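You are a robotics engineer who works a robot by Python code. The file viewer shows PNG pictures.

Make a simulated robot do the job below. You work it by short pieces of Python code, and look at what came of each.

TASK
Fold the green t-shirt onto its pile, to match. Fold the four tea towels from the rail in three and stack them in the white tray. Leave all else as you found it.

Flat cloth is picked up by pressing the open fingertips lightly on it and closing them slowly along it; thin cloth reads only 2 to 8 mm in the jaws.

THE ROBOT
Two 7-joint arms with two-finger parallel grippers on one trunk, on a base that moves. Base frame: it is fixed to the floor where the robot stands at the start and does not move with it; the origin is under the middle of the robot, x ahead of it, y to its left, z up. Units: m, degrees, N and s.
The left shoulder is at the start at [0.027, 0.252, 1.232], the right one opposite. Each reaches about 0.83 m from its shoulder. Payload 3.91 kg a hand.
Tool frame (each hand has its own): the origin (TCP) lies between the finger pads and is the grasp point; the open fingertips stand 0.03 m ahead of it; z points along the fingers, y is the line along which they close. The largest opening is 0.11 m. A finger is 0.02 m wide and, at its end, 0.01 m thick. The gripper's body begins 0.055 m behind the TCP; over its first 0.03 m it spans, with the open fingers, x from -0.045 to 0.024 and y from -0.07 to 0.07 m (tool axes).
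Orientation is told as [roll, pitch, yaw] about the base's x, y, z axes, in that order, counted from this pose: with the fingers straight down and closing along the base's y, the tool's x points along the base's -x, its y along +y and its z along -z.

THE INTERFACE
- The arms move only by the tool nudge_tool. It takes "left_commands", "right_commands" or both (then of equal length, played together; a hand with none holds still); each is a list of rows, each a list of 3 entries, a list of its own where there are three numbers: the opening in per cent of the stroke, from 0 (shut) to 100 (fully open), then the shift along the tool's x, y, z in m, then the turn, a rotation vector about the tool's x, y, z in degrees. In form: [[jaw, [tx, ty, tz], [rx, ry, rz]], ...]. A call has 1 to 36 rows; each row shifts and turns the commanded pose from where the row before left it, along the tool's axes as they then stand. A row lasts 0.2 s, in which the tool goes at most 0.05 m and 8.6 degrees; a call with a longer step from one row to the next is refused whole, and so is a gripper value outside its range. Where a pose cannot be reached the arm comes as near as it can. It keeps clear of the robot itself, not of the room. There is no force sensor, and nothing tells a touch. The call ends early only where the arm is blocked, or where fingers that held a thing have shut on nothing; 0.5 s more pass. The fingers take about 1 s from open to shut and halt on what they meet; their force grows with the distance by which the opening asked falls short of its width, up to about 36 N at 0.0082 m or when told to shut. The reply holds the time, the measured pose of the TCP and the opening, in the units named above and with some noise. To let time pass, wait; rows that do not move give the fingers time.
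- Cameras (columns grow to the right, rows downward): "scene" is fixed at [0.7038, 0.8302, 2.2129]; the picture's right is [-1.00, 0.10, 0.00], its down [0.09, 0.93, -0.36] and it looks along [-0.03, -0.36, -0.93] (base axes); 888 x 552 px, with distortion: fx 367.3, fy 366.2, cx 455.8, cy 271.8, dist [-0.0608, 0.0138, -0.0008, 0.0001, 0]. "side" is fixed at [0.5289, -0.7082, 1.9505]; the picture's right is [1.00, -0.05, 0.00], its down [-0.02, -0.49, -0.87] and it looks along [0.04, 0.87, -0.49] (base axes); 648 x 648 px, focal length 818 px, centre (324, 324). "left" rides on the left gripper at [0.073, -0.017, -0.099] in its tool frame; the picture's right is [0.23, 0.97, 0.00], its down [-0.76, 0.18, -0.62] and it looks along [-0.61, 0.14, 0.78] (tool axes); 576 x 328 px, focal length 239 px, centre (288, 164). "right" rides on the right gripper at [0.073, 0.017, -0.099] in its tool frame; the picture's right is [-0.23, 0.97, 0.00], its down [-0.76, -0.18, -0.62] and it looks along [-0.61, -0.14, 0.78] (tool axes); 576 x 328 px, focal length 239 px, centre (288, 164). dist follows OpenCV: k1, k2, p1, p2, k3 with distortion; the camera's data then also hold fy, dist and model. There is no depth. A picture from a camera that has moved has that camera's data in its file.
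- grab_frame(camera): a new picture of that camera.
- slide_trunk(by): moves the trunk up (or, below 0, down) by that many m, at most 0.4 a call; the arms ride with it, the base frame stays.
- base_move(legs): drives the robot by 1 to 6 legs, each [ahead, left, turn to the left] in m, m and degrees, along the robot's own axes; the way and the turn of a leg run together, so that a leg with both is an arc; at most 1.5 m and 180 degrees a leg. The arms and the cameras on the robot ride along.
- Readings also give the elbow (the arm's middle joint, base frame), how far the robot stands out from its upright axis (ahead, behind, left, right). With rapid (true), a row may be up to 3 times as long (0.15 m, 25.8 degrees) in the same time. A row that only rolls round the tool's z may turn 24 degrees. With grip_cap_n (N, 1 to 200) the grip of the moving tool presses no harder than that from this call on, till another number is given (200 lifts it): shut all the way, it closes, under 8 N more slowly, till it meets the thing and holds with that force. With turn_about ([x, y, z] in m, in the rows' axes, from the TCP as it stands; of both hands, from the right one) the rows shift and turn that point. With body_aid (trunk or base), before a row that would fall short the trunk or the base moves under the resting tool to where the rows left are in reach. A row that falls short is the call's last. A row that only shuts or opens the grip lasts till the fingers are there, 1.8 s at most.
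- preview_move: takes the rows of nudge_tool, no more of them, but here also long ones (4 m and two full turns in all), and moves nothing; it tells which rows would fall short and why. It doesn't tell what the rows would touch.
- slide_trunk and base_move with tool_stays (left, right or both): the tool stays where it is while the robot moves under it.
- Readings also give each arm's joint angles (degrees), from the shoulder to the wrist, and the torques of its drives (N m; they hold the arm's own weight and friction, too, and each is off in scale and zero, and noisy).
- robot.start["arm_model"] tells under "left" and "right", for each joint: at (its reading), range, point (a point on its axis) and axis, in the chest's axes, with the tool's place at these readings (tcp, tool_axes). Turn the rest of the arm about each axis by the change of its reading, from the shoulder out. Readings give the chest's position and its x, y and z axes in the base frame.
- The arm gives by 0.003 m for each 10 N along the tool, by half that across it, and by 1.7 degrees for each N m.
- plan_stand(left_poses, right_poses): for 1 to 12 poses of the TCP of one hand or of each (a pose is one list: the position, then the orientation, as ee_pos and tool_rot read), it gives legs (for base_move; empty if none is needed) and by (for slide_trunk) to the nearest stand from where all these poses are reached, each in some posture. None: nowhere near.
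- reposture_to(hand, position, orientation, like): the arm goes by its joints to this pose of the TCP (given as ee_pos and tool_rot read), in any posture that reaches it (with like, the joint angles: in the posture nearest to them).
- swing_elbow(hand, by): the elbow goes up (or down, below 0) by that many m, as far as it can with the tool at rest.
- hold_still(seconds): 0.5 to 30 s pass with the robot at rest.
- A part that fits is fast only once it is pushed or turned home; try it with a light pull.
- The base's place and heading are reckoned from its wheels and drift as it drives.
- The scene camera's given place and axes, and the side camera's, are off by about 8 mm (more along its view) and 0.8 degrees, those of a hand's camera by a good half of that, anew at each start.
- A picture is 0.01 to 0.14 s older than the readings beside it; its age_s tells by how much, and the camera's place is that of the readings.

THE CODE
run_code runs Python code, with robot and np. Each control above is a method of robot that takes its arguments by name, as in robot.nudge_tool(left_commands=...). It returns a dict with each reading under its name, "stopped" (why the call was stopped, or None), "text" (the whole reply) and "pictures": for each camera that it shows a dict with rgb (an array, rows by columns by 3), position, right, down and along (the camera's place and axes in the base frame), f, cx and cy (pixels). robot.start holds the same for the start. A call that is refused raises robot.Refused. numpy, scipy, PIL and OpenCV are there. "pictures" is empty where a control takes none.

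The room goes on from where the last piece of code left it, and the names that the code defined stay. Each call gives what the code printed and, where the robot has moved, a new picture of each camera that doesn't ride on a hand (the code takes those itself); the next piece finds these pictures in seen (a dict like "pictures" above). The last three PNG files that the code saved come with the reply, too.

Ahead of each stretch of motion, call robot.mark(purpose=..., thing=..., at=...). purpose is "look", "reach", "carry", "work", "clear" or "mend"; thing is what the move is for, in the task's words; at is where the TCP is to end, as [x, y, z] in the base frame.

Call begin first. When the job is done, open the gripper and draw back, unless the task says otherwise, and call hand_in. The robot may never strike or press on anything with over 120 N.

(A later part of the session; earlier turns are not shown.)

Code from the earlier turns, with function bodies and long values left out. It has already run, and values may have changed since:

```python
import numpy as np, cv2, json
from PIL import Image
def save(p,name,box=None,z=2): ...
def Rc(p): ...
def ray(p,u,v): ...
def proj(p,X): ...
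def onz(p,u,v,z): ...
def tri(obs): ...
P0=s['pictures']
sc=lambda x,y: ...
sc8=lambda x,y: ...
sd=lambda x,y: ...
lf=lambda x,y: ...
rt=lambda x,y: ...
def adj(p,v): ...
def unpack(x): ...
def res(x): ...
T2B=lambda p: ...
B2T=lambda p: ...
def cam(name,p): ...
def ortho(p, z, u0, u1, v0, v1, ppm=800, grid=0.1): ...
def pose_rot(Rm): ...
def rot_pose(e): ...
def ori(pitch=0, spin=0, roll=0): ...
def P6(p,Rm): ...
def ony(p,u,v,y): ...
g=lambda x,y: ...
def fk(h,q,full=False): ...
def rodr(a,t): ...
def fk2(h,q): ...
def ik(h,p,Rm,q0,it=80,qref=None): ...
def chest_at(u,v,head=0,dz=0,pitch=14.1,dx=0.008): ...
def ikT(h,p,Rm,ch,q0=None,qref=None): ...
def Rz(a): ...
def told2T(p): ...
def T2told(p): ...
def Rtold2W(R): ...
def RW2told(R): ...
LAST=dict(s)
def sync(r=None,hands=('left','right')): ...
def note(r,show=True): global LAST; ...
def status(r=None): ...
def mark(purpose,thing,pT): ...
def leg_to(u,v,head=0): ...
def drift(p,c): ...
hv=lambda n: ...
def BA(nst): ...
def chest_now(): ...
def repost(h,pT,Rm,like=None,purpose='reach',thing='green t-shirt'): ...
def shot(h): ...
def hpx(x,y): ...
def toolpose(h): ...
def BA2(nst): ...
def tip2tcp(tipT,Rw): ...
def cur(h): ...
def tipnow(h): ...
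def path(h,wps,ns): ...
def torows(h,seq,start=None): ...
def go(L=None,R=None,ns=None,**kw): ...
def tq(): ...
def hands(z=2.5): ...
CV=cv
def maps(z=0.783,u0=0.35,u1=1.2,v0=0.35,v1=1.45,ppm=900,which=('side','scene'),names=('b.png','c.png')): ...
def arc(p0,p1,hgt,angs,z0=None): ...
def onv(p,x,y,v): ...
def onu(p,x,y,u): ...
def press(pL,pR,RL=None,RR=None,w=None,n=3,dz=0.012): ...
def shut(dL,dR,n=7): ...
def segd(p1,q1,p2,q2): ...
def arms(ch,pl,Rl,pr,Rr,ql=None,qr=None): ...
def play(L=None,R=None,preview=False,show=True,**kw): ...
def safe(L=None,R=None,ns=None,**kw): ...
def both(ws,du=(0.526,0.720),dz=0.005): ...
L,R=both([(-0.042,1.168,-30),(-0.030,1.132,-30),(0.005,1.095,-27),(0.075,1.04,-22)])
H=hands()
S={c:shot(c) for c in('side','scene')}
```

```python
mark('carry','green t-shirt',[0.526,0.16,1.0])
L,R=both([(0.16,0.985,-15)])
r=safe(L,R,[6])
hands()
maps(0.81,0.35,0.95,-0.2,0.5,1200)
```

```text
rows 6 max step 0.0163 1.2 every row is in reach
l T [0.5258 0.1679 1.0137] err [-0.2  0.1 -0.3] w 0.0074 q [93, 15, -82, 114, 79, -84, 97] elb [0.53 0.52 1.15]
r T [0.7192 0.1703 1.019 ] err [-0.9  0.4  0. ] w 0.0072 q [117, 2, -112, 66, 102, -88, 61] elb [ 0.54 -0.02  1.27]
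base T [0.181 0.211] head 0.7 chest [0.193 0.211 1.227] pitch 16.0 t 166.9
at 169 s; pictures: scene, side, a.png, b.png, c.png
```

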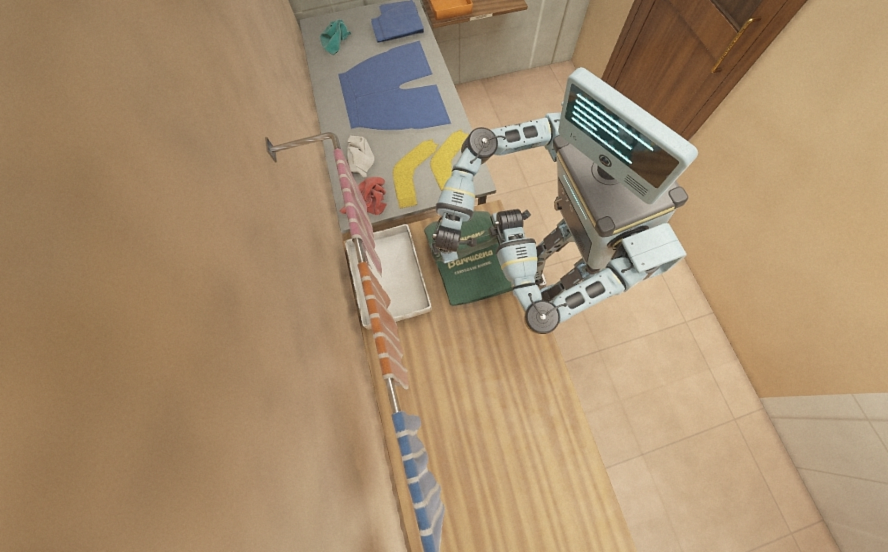

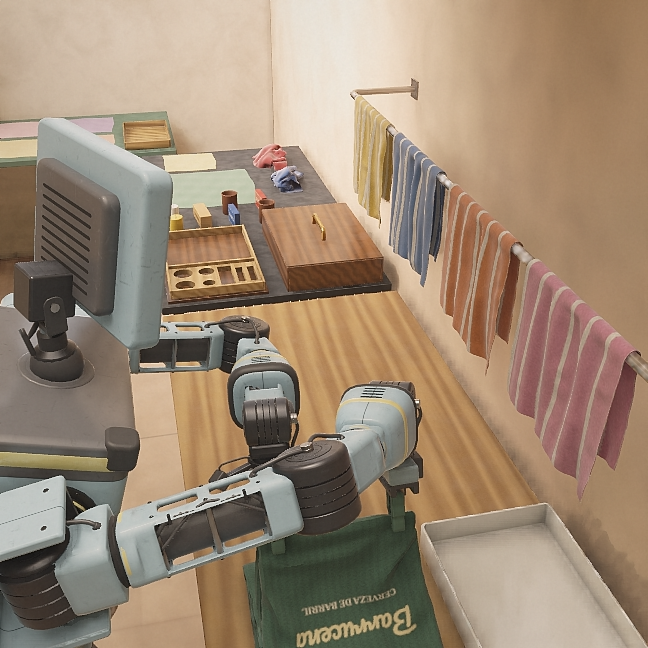

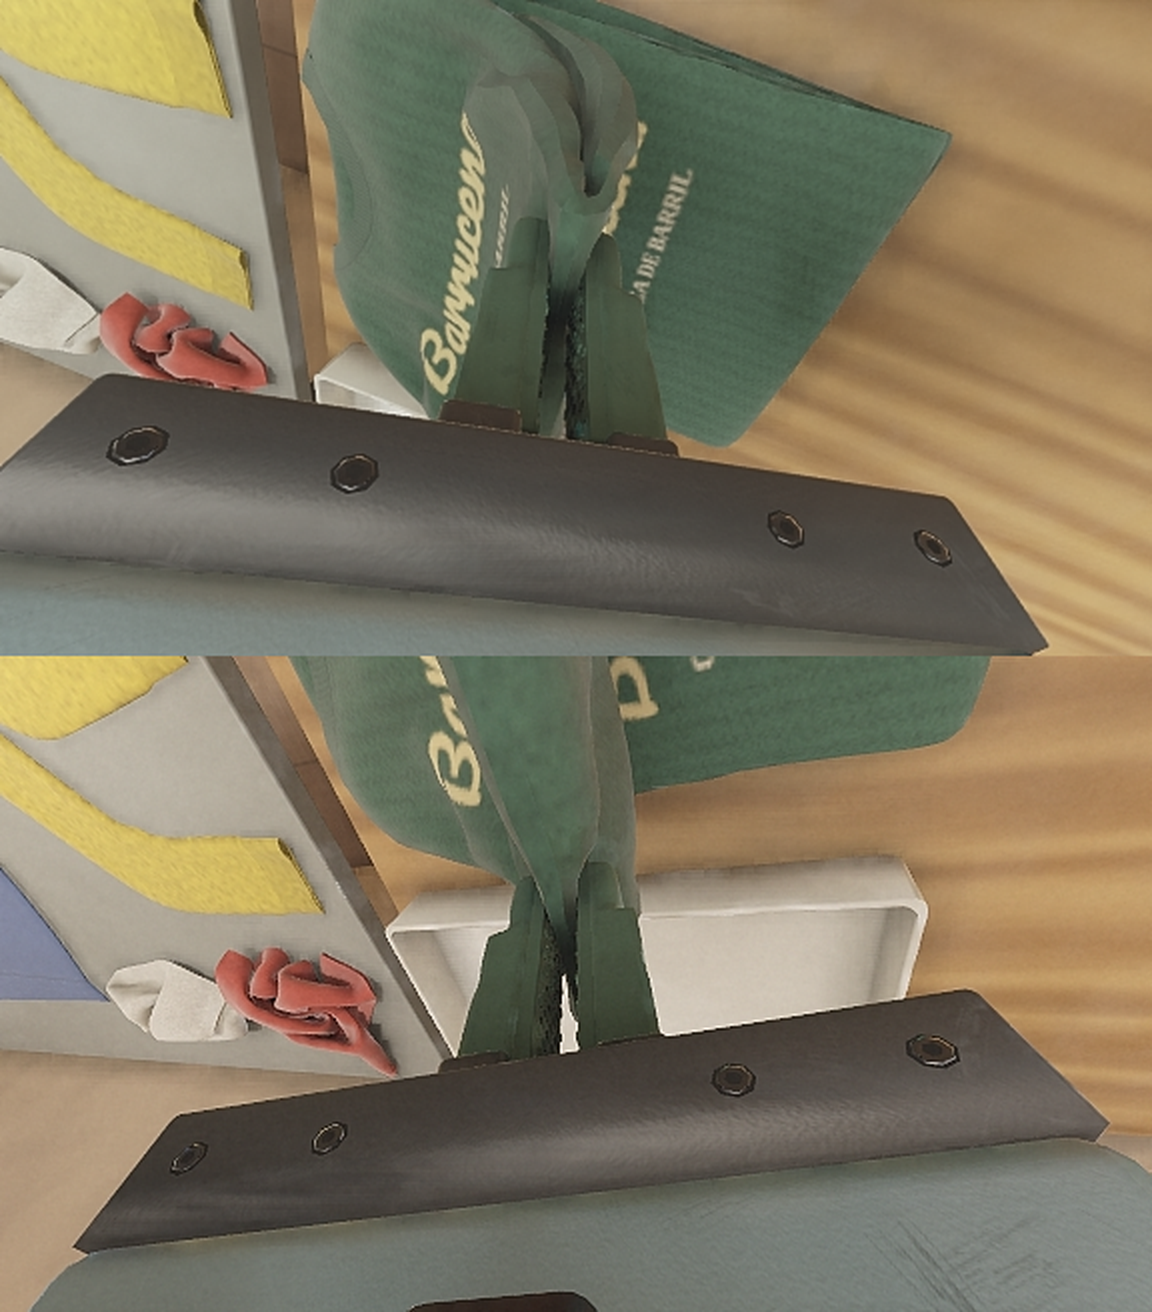

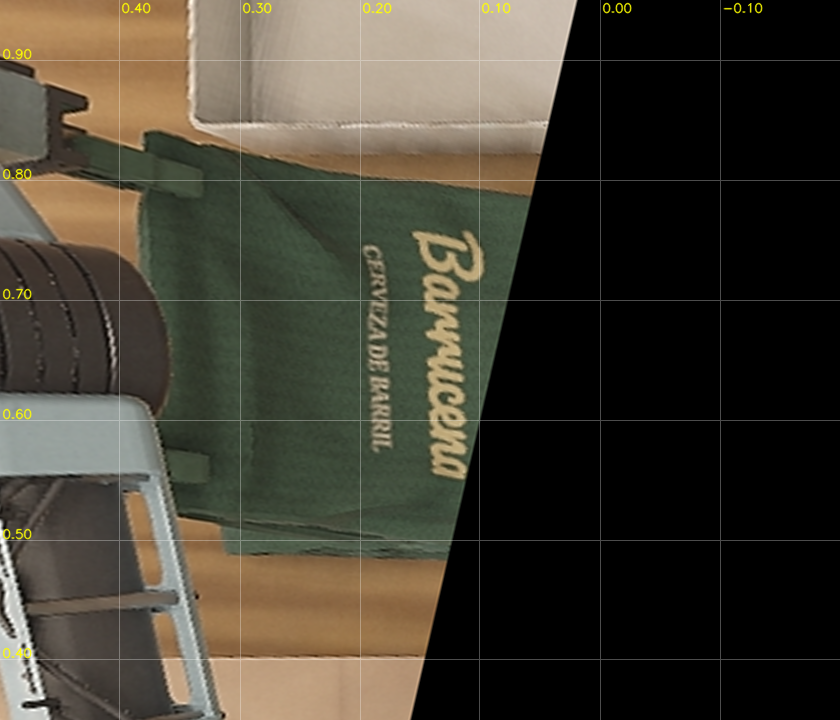

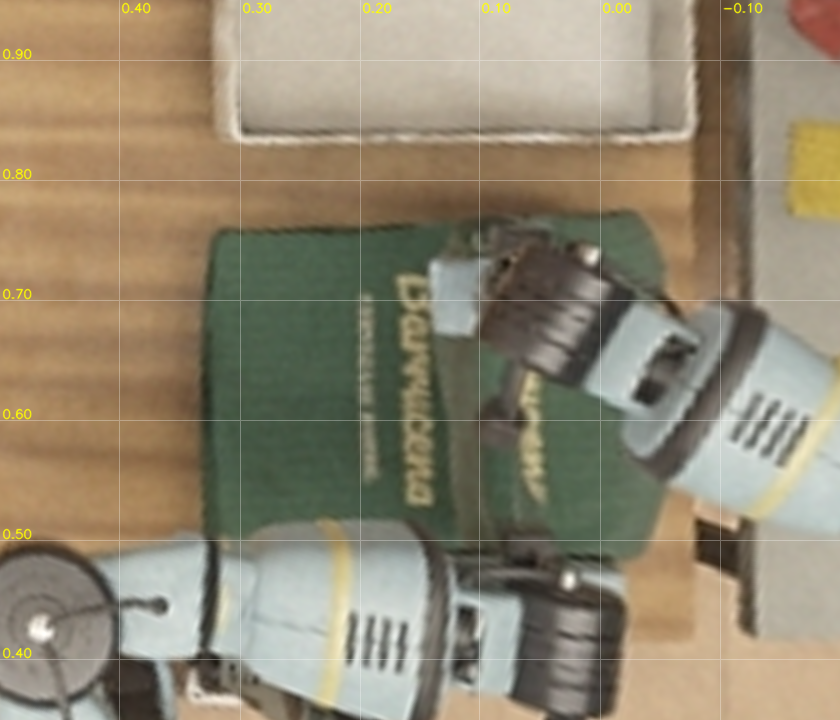

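```python
H={h:shot(h) for h in('left','right')}
Image.fromarray(ortho(H['left'],0.815,0.4,0.9,-0.15,0.4,1500)).save('a.png')
Image.fromarray(ortho(H['right'],0.815,0.4,0.9,-0.15,0.4,1500)).save('b.png')
```

```text
at 172 s; pictures: a.png, b.png
```

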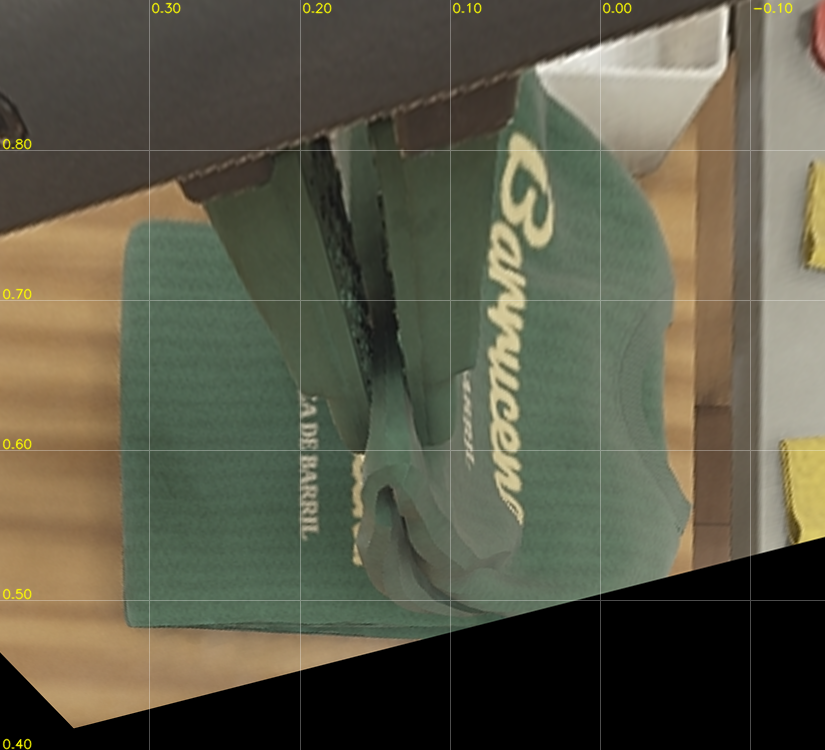

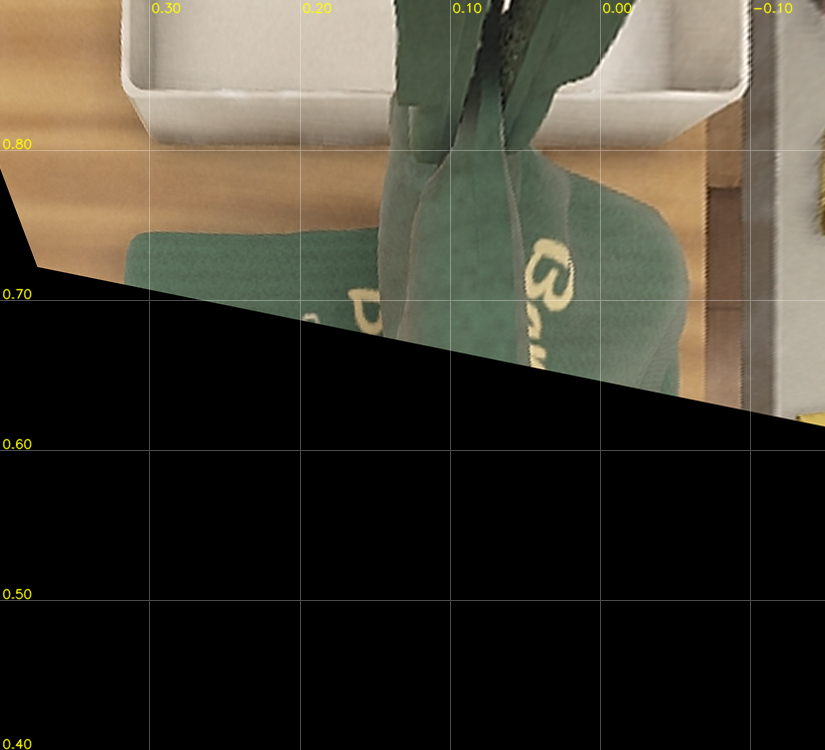

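```python
for ro in (-25,-15,-5,0):
    L,R=both([(0.24,0.905,(ro-15)/2),(0.295,0.835,ro)])
    go(L,R,[5,5],preview=True)
```

```text
rows 10 max step 0.0251 1.0 right hand would fall short: row 5, 6, 7, 8, 9, 10 (row 5: the arm would meet the robot's body; short by 0.007 m and 0.0 degrees; no clear posture reaches the last pose from here; it does with the base 0.0 m ahead and 0.1 to the left and the trunk moved by -0.15; with body_aid the robot looks for a place from which the rows are in reach)
rows 10 max step 0.0247 0.0 right hand would fall short: row 7, 8, 9, 10 (row 7: the arm would meet the robot's body; short by 0.019 m and 0.0 degrees; no clear posture reaches the last pose from here; it does with the base 0.0 m ahead and 0.1 to the left and the trunk moved by -0.15; with body_aid the robot looks for a place from which the rows are in reach)
rows 10 max step 0.0242 1.0 right hand would fall short: row 9, 10 (row 9: the arm would meet the robot's body; short by 0.008 m and 1.0 degrees; the last pose is in reach with the trunk moved by -0.1 m; with body_aid the robot looks for a place from which the rows are in reach)
rows 10 max step 0.024 1.5 every row is in reach
at 176 s; pictures: scene, side
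```

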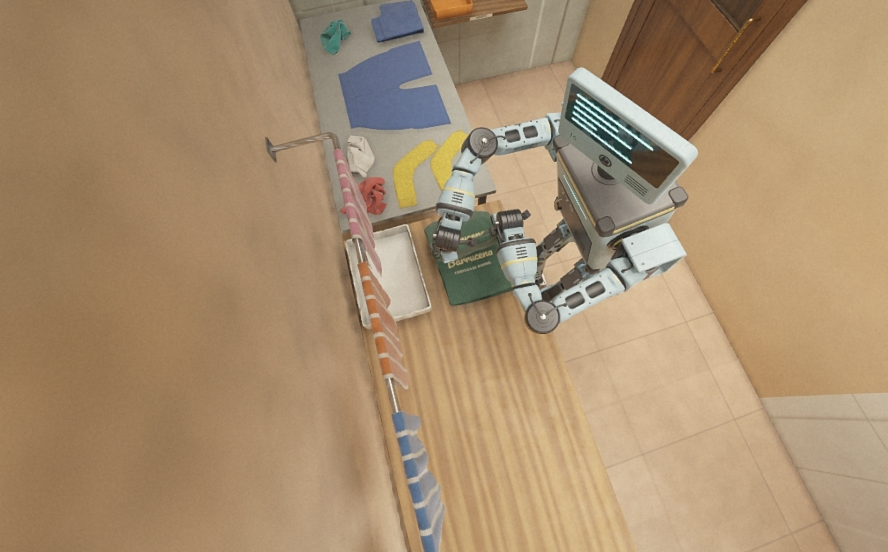

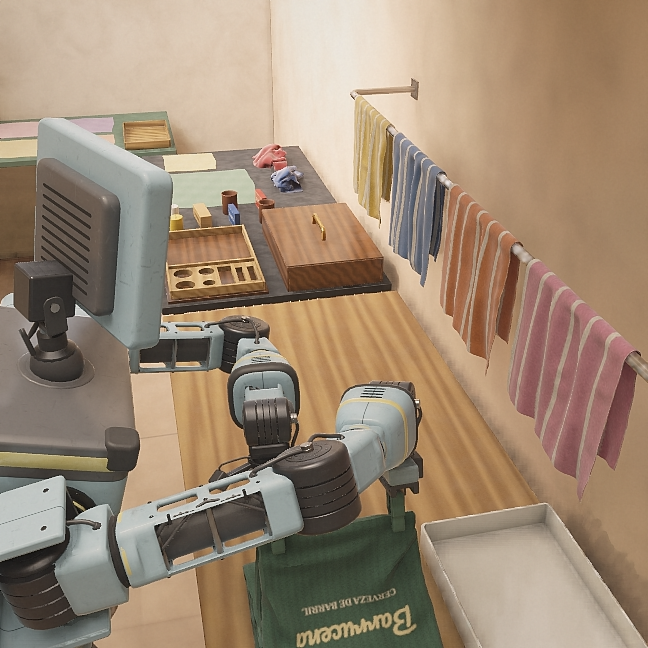

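```python
mark('carry','green t-shirt',[0.526,0.292,0.865])
L,R=both([(0.238,0.91,-7.5),(0.292,0.836,0)])
r=safe(L,R,[6,6])
hands()
maps(0.815,0.35,0.95,-0.2,0.5,1200)
```

```text
rows 12 max step 0.0188 1.3 every row is in reach
l T [0.5257 0.292  0.8664] err [-0.3 -0.1  0.4] w 0.0074 q [85, 28, -98, 115, 66, -82, 89] elb [0.49 0.6  1.11]
r T [0.7193 0.2938 0.8724] err [-0.7 -0.3  1.4] w 0.0072 q [96, -16, -110, 36, 98, -72, 53] elb [0.52 0.08 1.16]
base T [0.181 0.21 ] head 0.7 chest [0.192 0.21  1.227] pitch 16.1 t 179.3
at 181 s; pictures: scene, side, a.png, b.png, c.png
```

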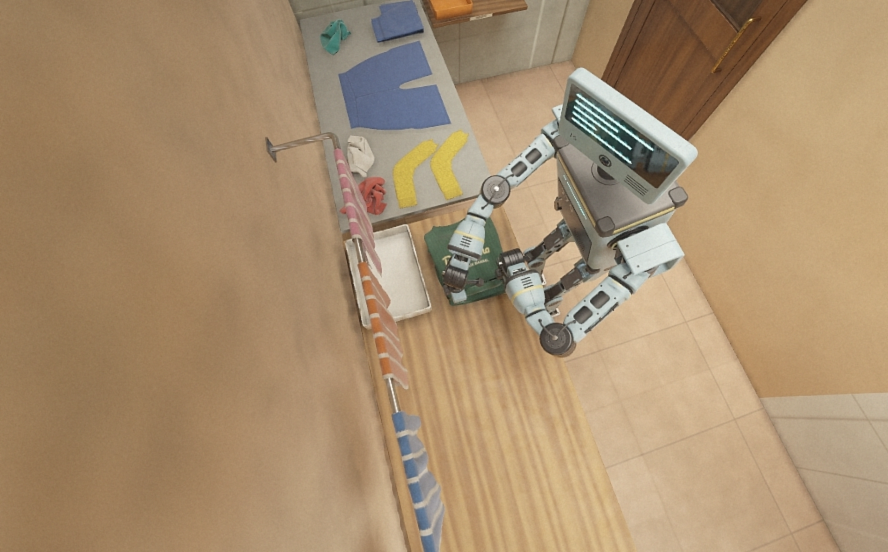

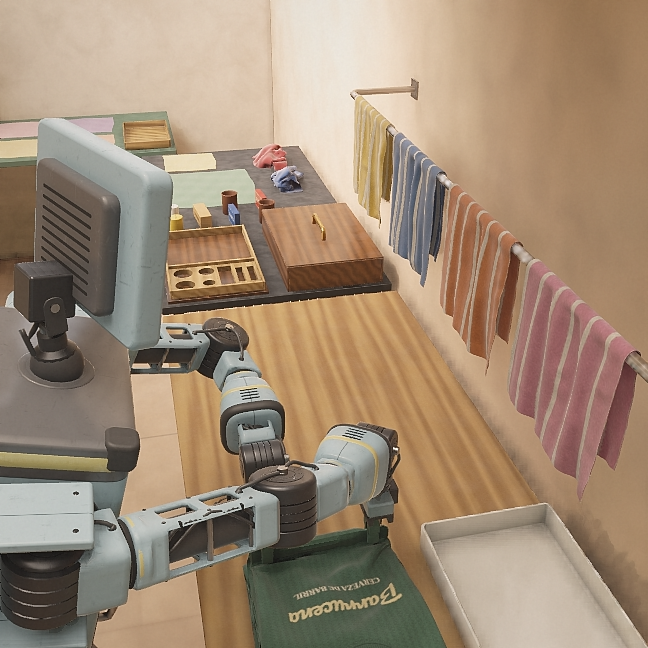

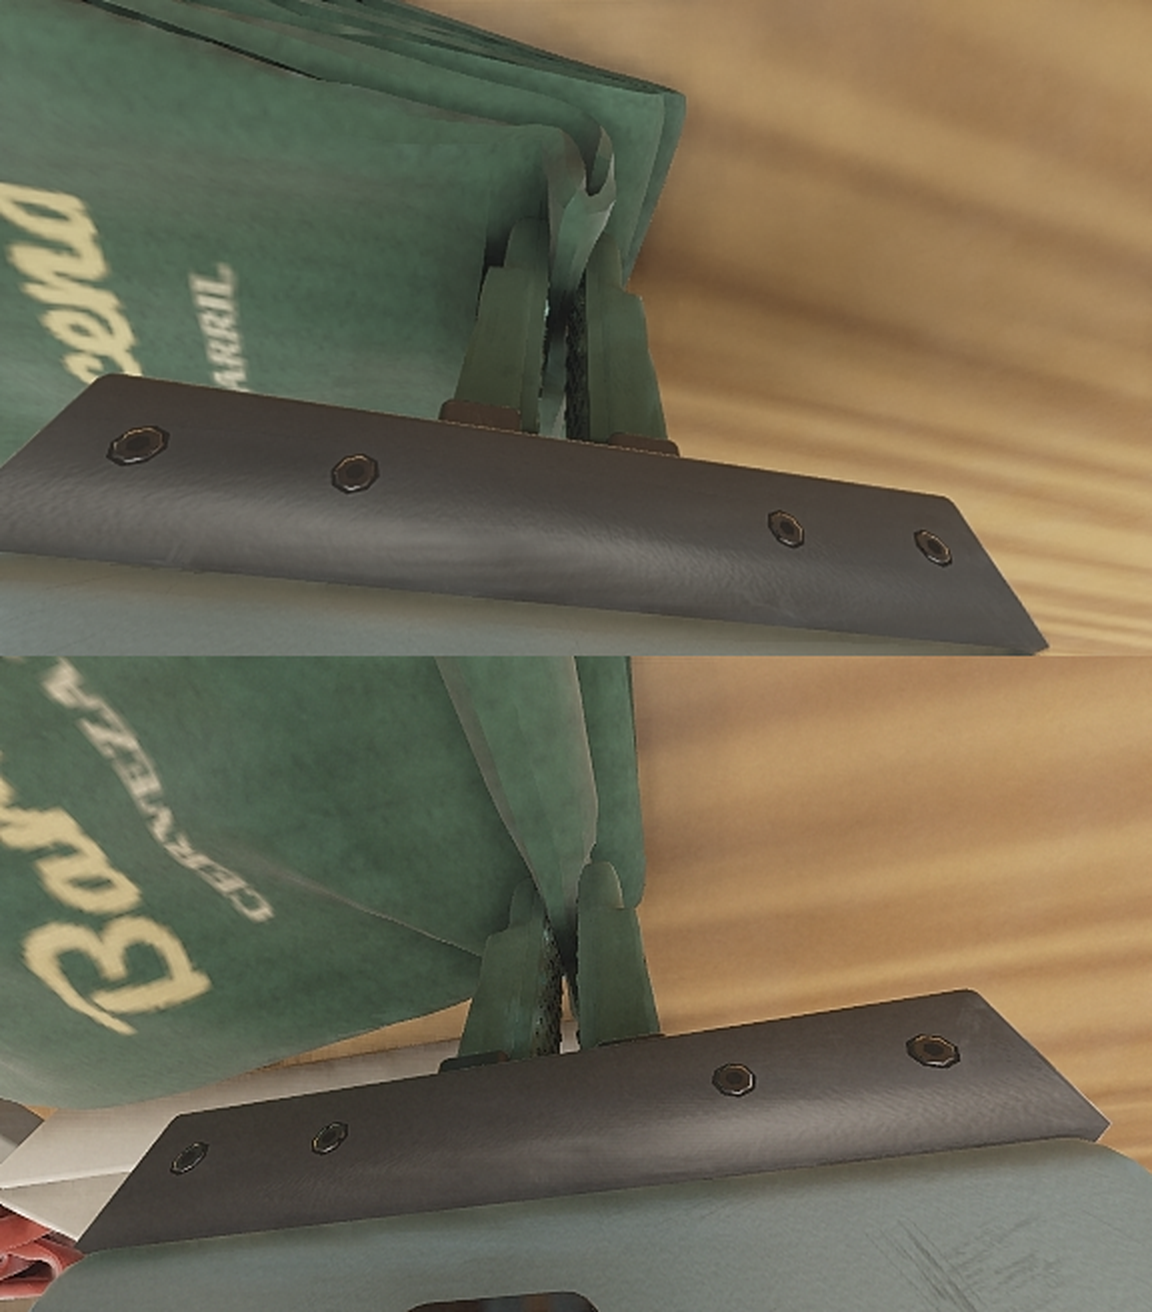

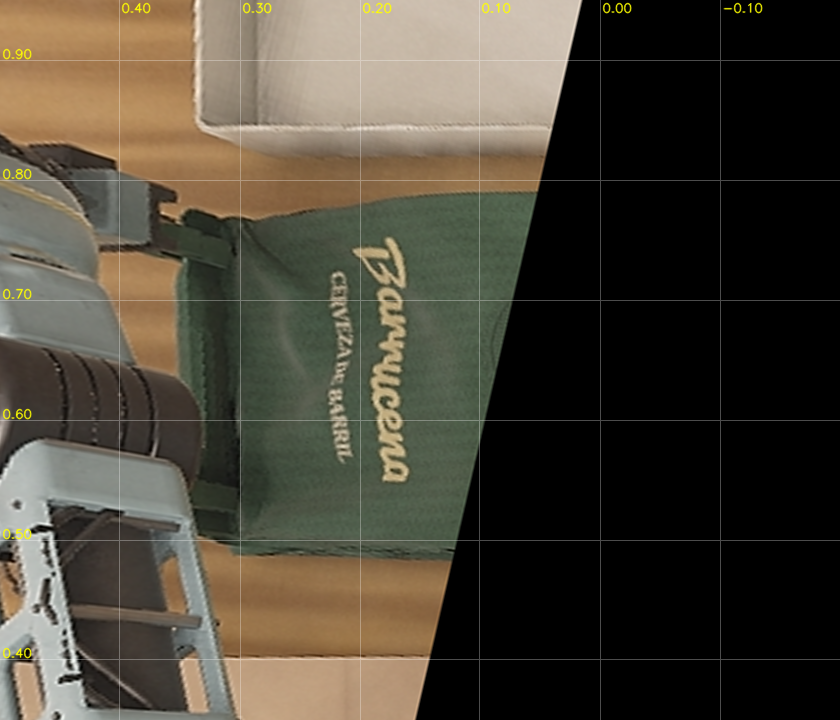

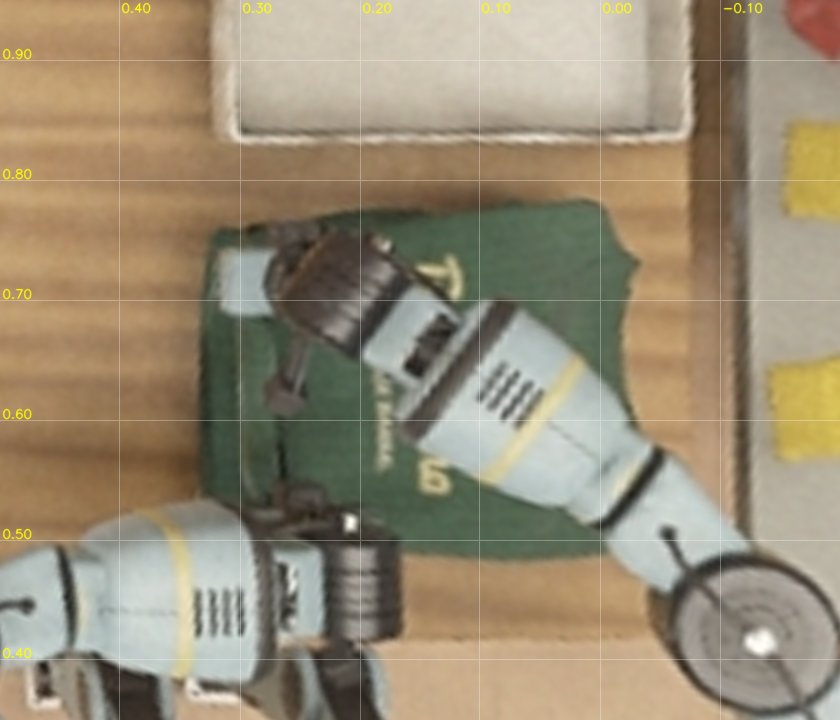

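```python
def fin(ws,du=(0.526,0.720),dz=0.006):
    L=[];R=[]
    for v,z,ro,w in ws:
        c=np.cos(np.radians(ro)); s=np.sin(np.radians(ro))
        L.append(([du[0],v+c*w/2,z+s*w/2],ori(0,0,ro),w)); R.append(([du[1],v+0.002+c*w/2,z+dz+s*w/2],ori(0,0,ro),w))
    return L,R
L,R=fin([(0.290,0.832,9,0.06),(0.332,0.831,20,0.06),(0.335,0.90,20,0.06)])
go(L,R,[5,4,3],preview=True)
mark('clear','green t-shirt',[0.526,0.32,0.865])
r=safe(L[:1],R[:1],[5])
hands()
maps(0.815,0.35,0.95,-0.2,0.5,1200)
```

```text
rows 12 max step 0.0318 2.8 every row is in reach
rows 5 max step 0.0046 1.8 every row is in reach
l T [0.5252 0.3154 0.8669] err [-0.9  0.4  0.6] w 0.0598 q [87, 27, -100, 114, 67, -90, 91] elb [0.5  0.59 1.11]
r T [0.7194 0.3175 0.8733] err [-0.7  0.4  1. ] w 0.0595 q [94, -14, -106, 39, 99, -66, 52] elb [0.52 0.07 1.15]
base T [0.181 0.21 ] head 0.7 chest [0.193 0.211 1.227] pitch 16.1 t 182.6
at 184 s; pictures: scene, side, a.png, b.png, c.png
```

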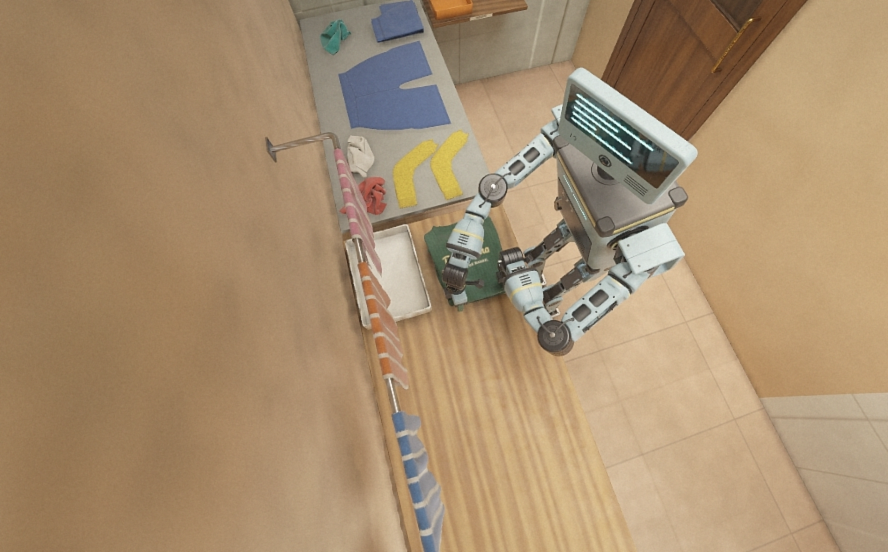

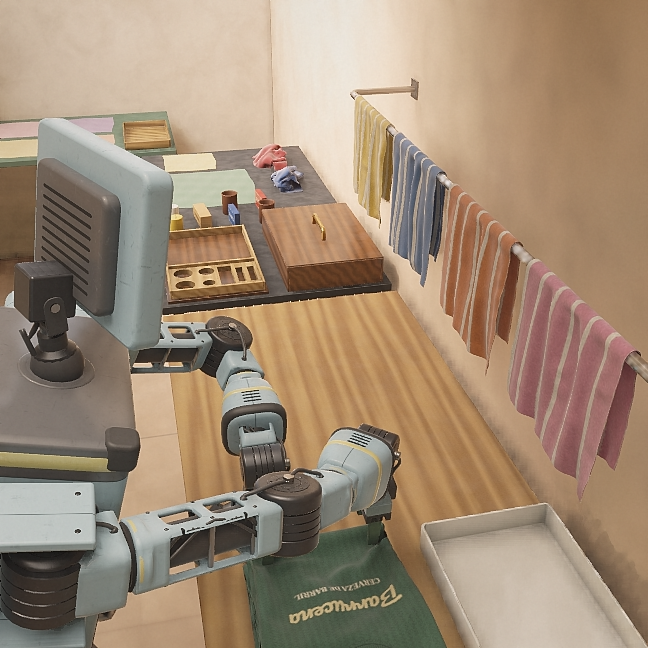

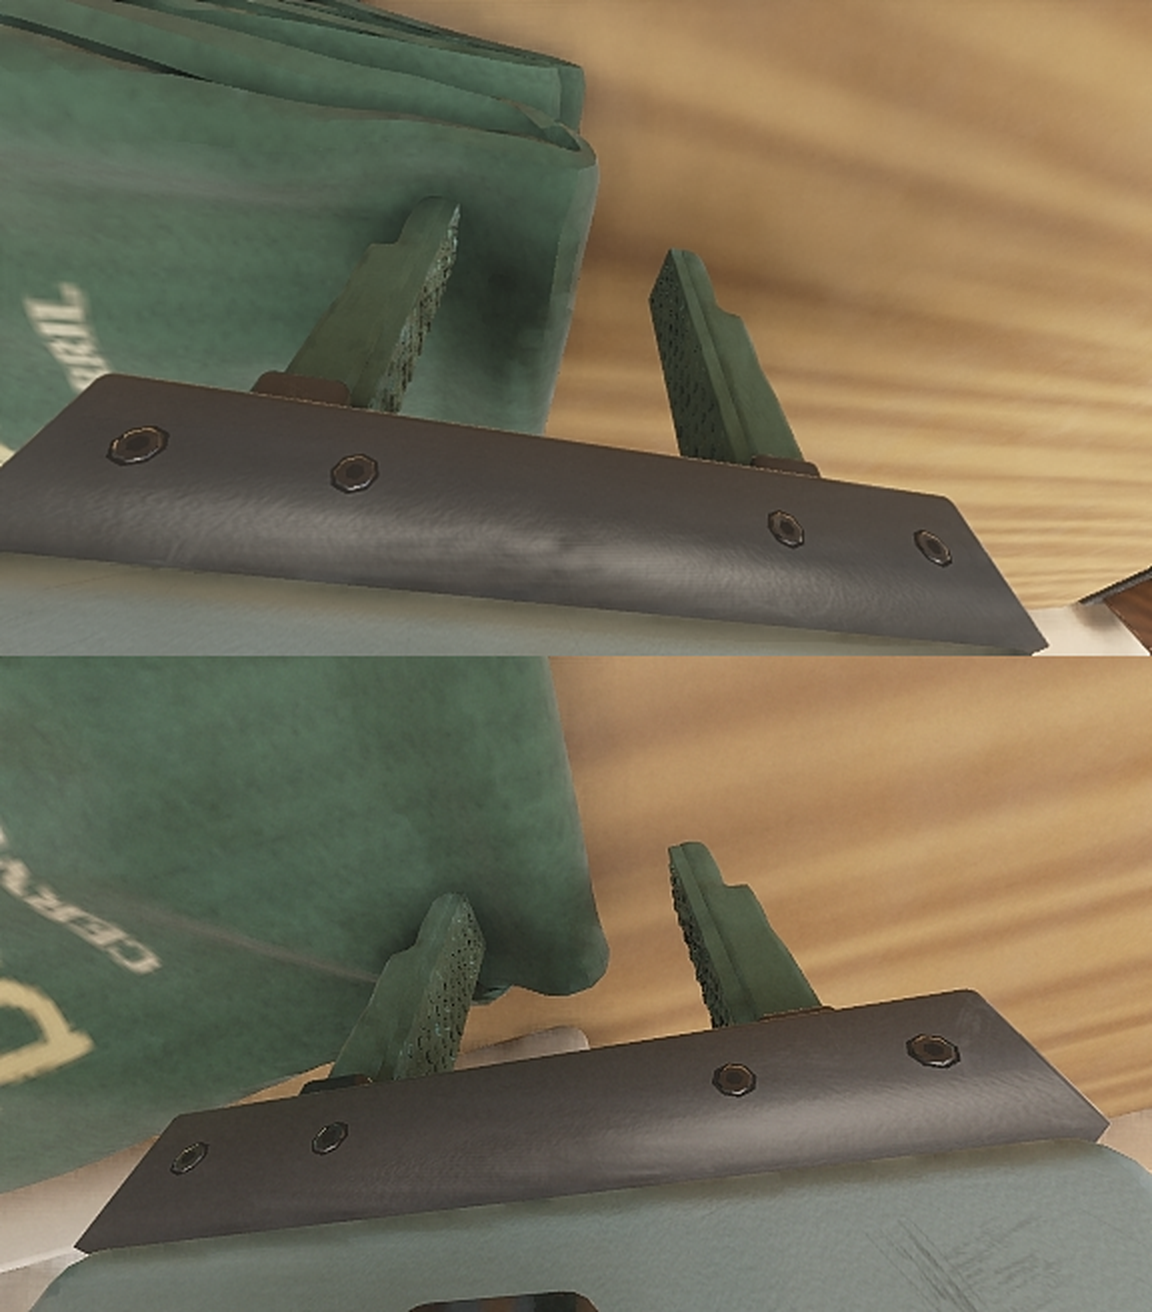

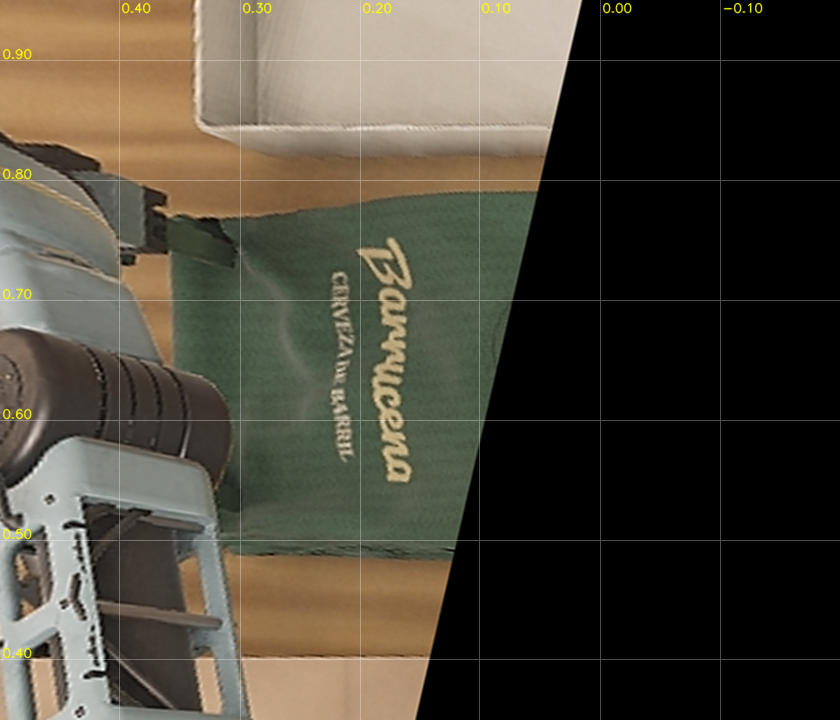

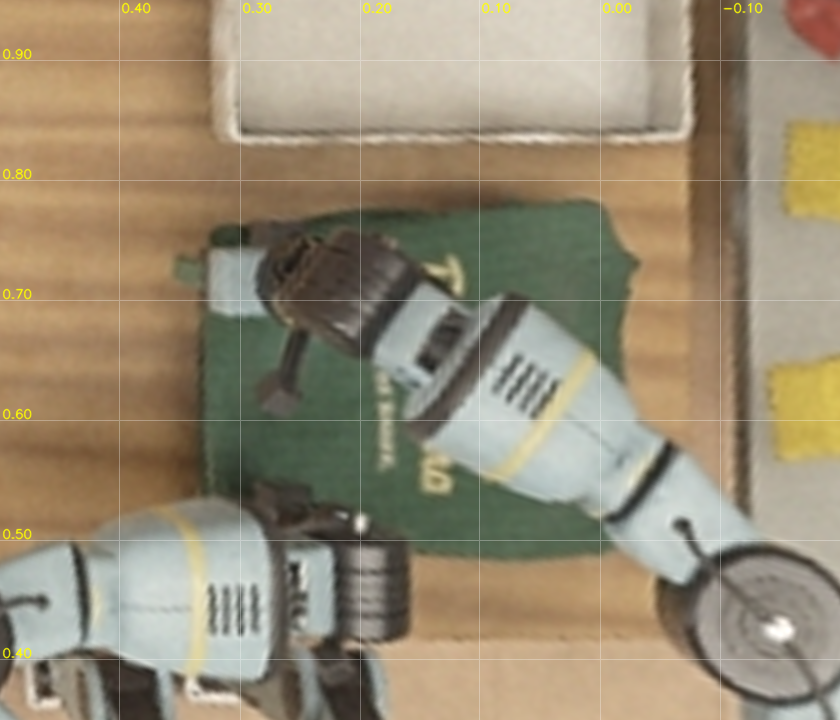

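```python
import time
print(robot.start['stands out'], robot.start['robot x, y, heading'])
print(robot.start['pictures'].keys())
p0=adj(robot.start['pictures']['scene'],CV['scene'])
Image.fromarray(ortho(p0,0.15,-0.6,0.7,-0.6,0.7,600)).save('a.png')
p=shot('scene')
Image.fromarray(ortho(p,0.15,-0.4,0.9,-0.5,0.8,600)).save('b.png')
save(p0,'c.png',(450,80,800,380),3)
```

```text
[0.34, 0.28, 0.54, 0.36] [0.0011, -0.0009, -0.2]
dict_keys(['scene', 'right', 'left', 'side'])
at 184 s; pictures: a.png, b.png, c.png
```

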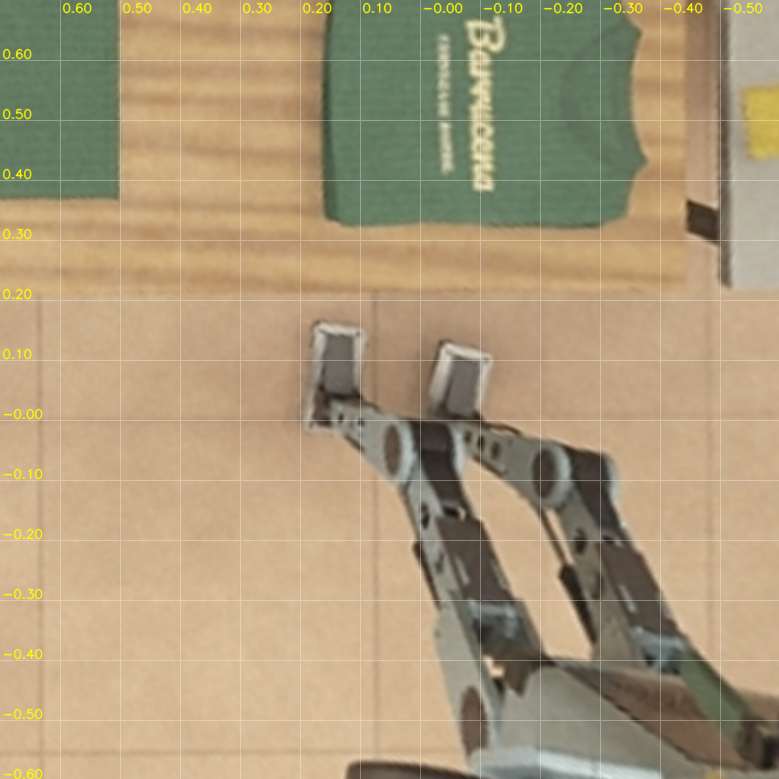

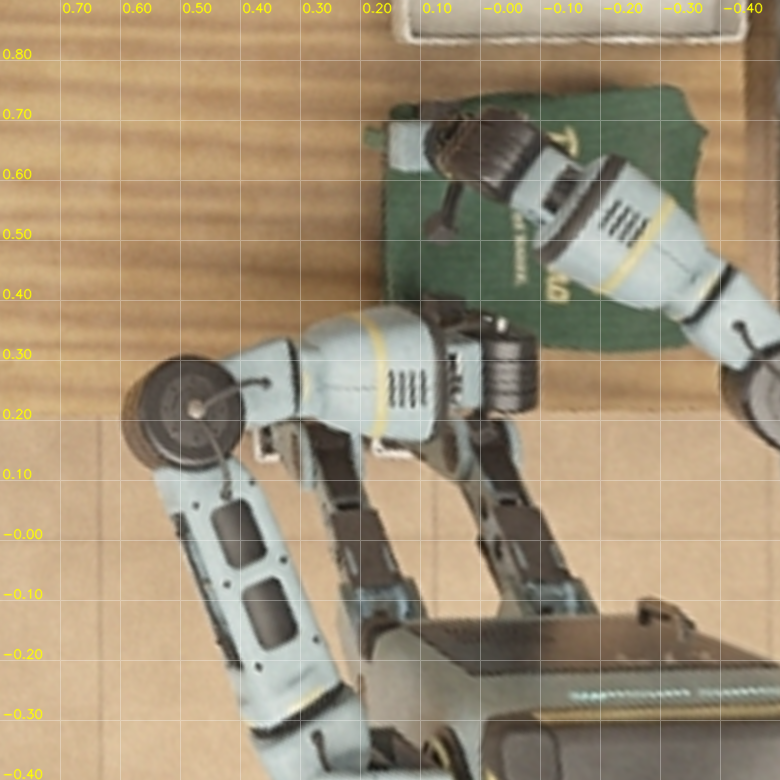

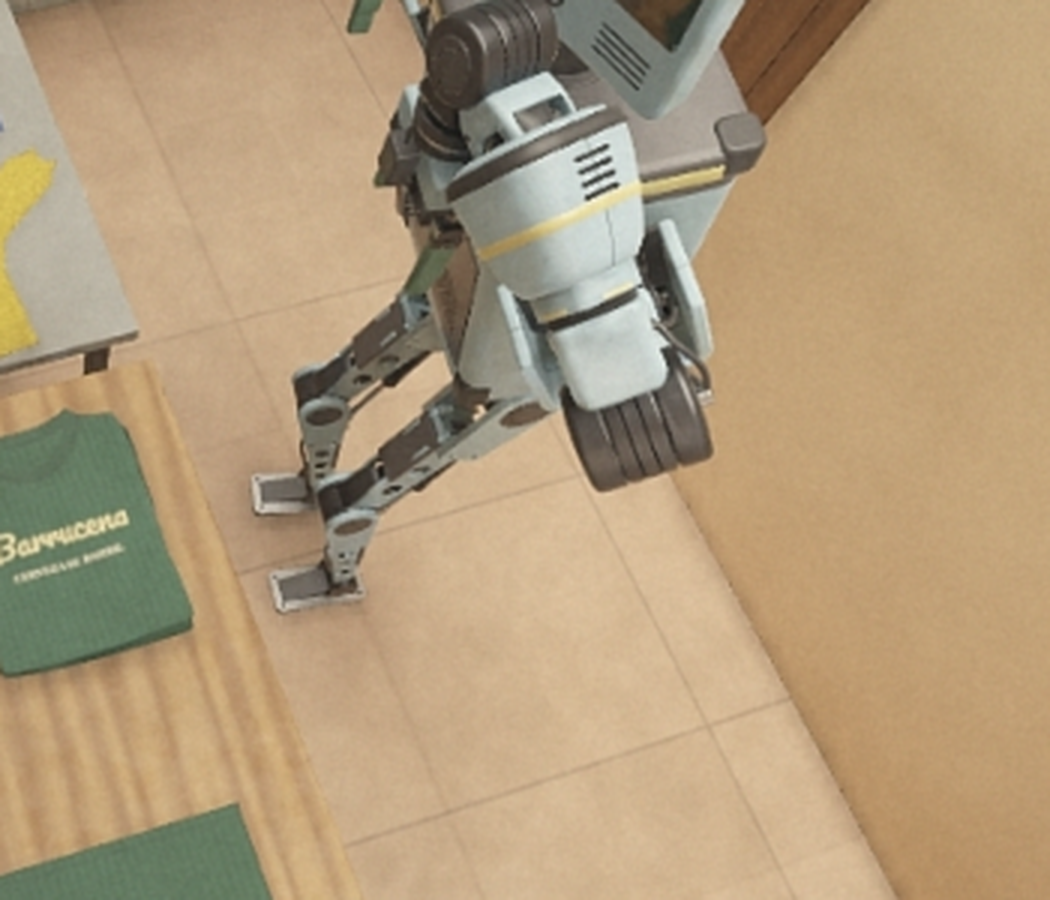

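```python
def oL(p,ro=0,sp=0): return ori(p,-90+sp,ro)
def oR(p,ro=0,sp=0): return ori(p,90+sp,ro)
L=[([0.53,0.325,0.90],ori(0,-5,8),None),([0.57,0.33,0.97],ori(15,-25,0),None),([0.67,0.31,1.04],ori(70,-75,0),None),([0.78,0.29,1.09],oL(135),0.07)]
R=[([0.72,0.315,0.905],ori(0,5,10),None),([0.72,0.23,0.97],ori(15,25,5),None),([0.745,0.1,1.04],ori(70,75,0),None),([0.78,0.05,1.09],oR(135),0.07)]
go(L,R,[2,4,10,9],preview=True)
# model check along the whole towel sequence
def track(ch,seqL,seqR,ql,qr,step=3):
    c,Rch=ch; q={'left':np.array(ql,float),'right':np.array(qr,float)}
    for i,(a,b) in enumerate(zip(seqL,seqR)):
        out=[]
        for h,s in(('left',a),('right',b)):
            q[h],e,er,pts=ik(h,Rch.T@(T2B(tip2tcp(s[0],s[1]))-c),Rch.T@s[1],q[h])
            out.append('%s e%.3f el%s'%(q[h].astype(int).tolist(),e,np.round(B2T(Rch@pts[3]+c),2)))
        if i%step==step-1 or i==len(seqL)-1: print(i,np.round(a[0],2),*out)
    return q['left'],q['right']
ql,qr=track(chest_now(),path('left',L,[2,4,10,9]),path('right',R,[2,4,10,9]),LAST['left_joint angles'],LAST['right_joint angles'])
```

```text
rows 25 max step 0.0351 7.6 every row is in reach
2 [0.54 0.33 0.92] [95, 30, -94, 122, 73, -93, 82] e0.000 el[0.51 0.61 1.16] [105, -4, -104, 58, 97, -68, 52] e0.000 el[0.54 0.02 1.21]
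5 [0.57 0.33 0.97] [100, 36, -92, 128, 68, -89, 67] e0.000 el[0.49 0.64 1.19] [114, 8, -109, 83, 86, -64, 53] e0.000 el[ 0.55 -0.06  1.26]
8 [0.6  0.33 1.  ] [106, 31, -97, 131, 55, -95, 61] e0.000 el[0.51 0.61 1.22] [123, 12, -116, 99, 70, -66, 56] e0.000 el[ 0.53 -0.08  1.31]
11 [0.63 0.32 1.02] [110, 27, -106, 133, 38, -98, 55] e0.000 el[0.52 0.59 1.24] [128, 14, -125, 111, 50, -69, 59] e0.000 el[ 0.52 -0.1   1.33]
14 [0.66 0.31 1.03] [114, 24, -117, 133, 19, -97, 48] e0.000 el[0.52 0.58 1.25] [131, 15, -135, 119, 27, -75, 61] e0.000 el[ 0.52 -0.11  1.34]
17 [0.69 0.31 1.05] [113, 18, -127, 126, 0, -104, 47] e0.000 el[0.53 0.55 1.25] [127, 12, -144, 119, 7, -91, 65] e0.000 el[ 0.53 -0.1   1.32]
20 [0.73 0.3  1.07] [110, 10, -136, 111, -15, -112, 48] e0.000 el[0.54 0.51 1.23] [116, 15, -144, 110, -14, -107, 57] e0.000 el[ 0.54 -0.11  1.25]
23 [0.77 0.29 1.09] [101, 8, -135, 88, -36, -112, 43] e0.000 el[0.54 0.5  1.17] [104, 18, -139, 93, -39, -112, 49] e0.000 el[ 0.53 -0.13  1.19]
24 [0.78 0.29 1.09] [99, 6, -136, 78, -40, -113, 45] e0.000 el[0.54 0.48 1.16] [100, 19, -137, 86, -46, -112, 48] e0.000 el[ 0.53 -0.13  1.17]
at 184 s; pictures: scene, side
```

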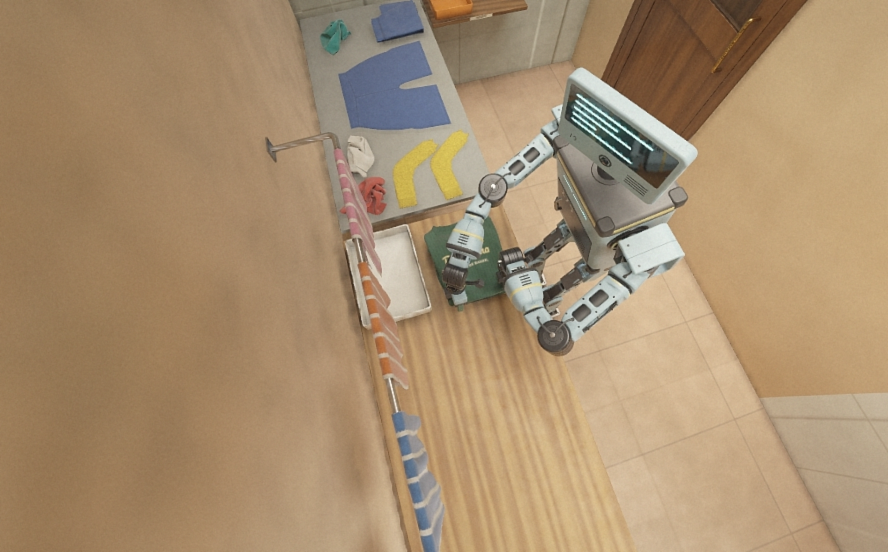

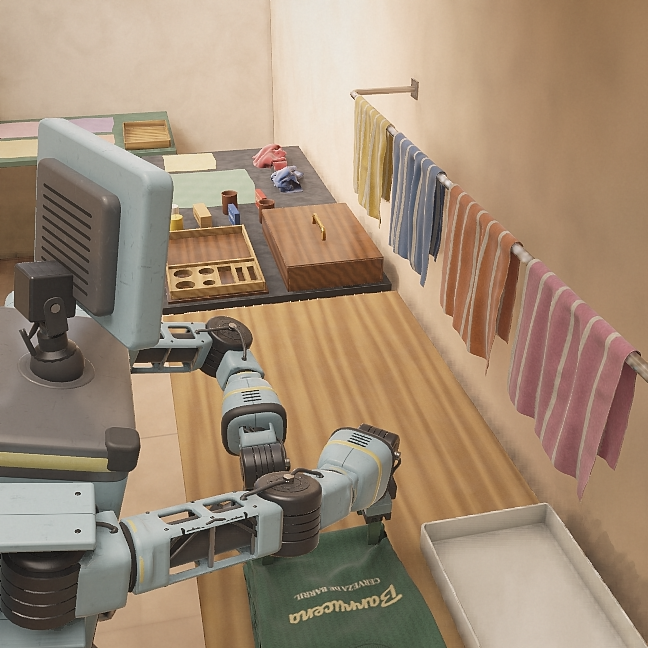

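```python
ns=[2,4,10,9]
SL=path('left',L,ns); SR=path('right',R,ns)
mark('clear','green t-shirt',[0.57,0.33,1.0])
r=play(SL[:7],SR[:7])
H=hands()
maps(0.825,0.35,0.95,-0.2,0.5,1200)
```

```text
l T [0.5693 0.3289 1.0088] err [-0.3  0.4  0.6] w 0.0598 q [103, 35, -94, 130, 64, -92, 66] elb [0.5  0.63 1.2 ]
r T [0.7093 0.2122 1.0084] err [-0.8 -0.4  0.4] w 0.0595 q [120, 10, -114, 90, 83, -63, 55] elb [ 0.54 -0.07  1.29]
base T [0.181 0.21 ] head 0.7 chest [0.193 0.211 1.226] pitch 16.3 t 186.0
at 186 s; pictures: scene, side, a.png, b.png, c.png
```

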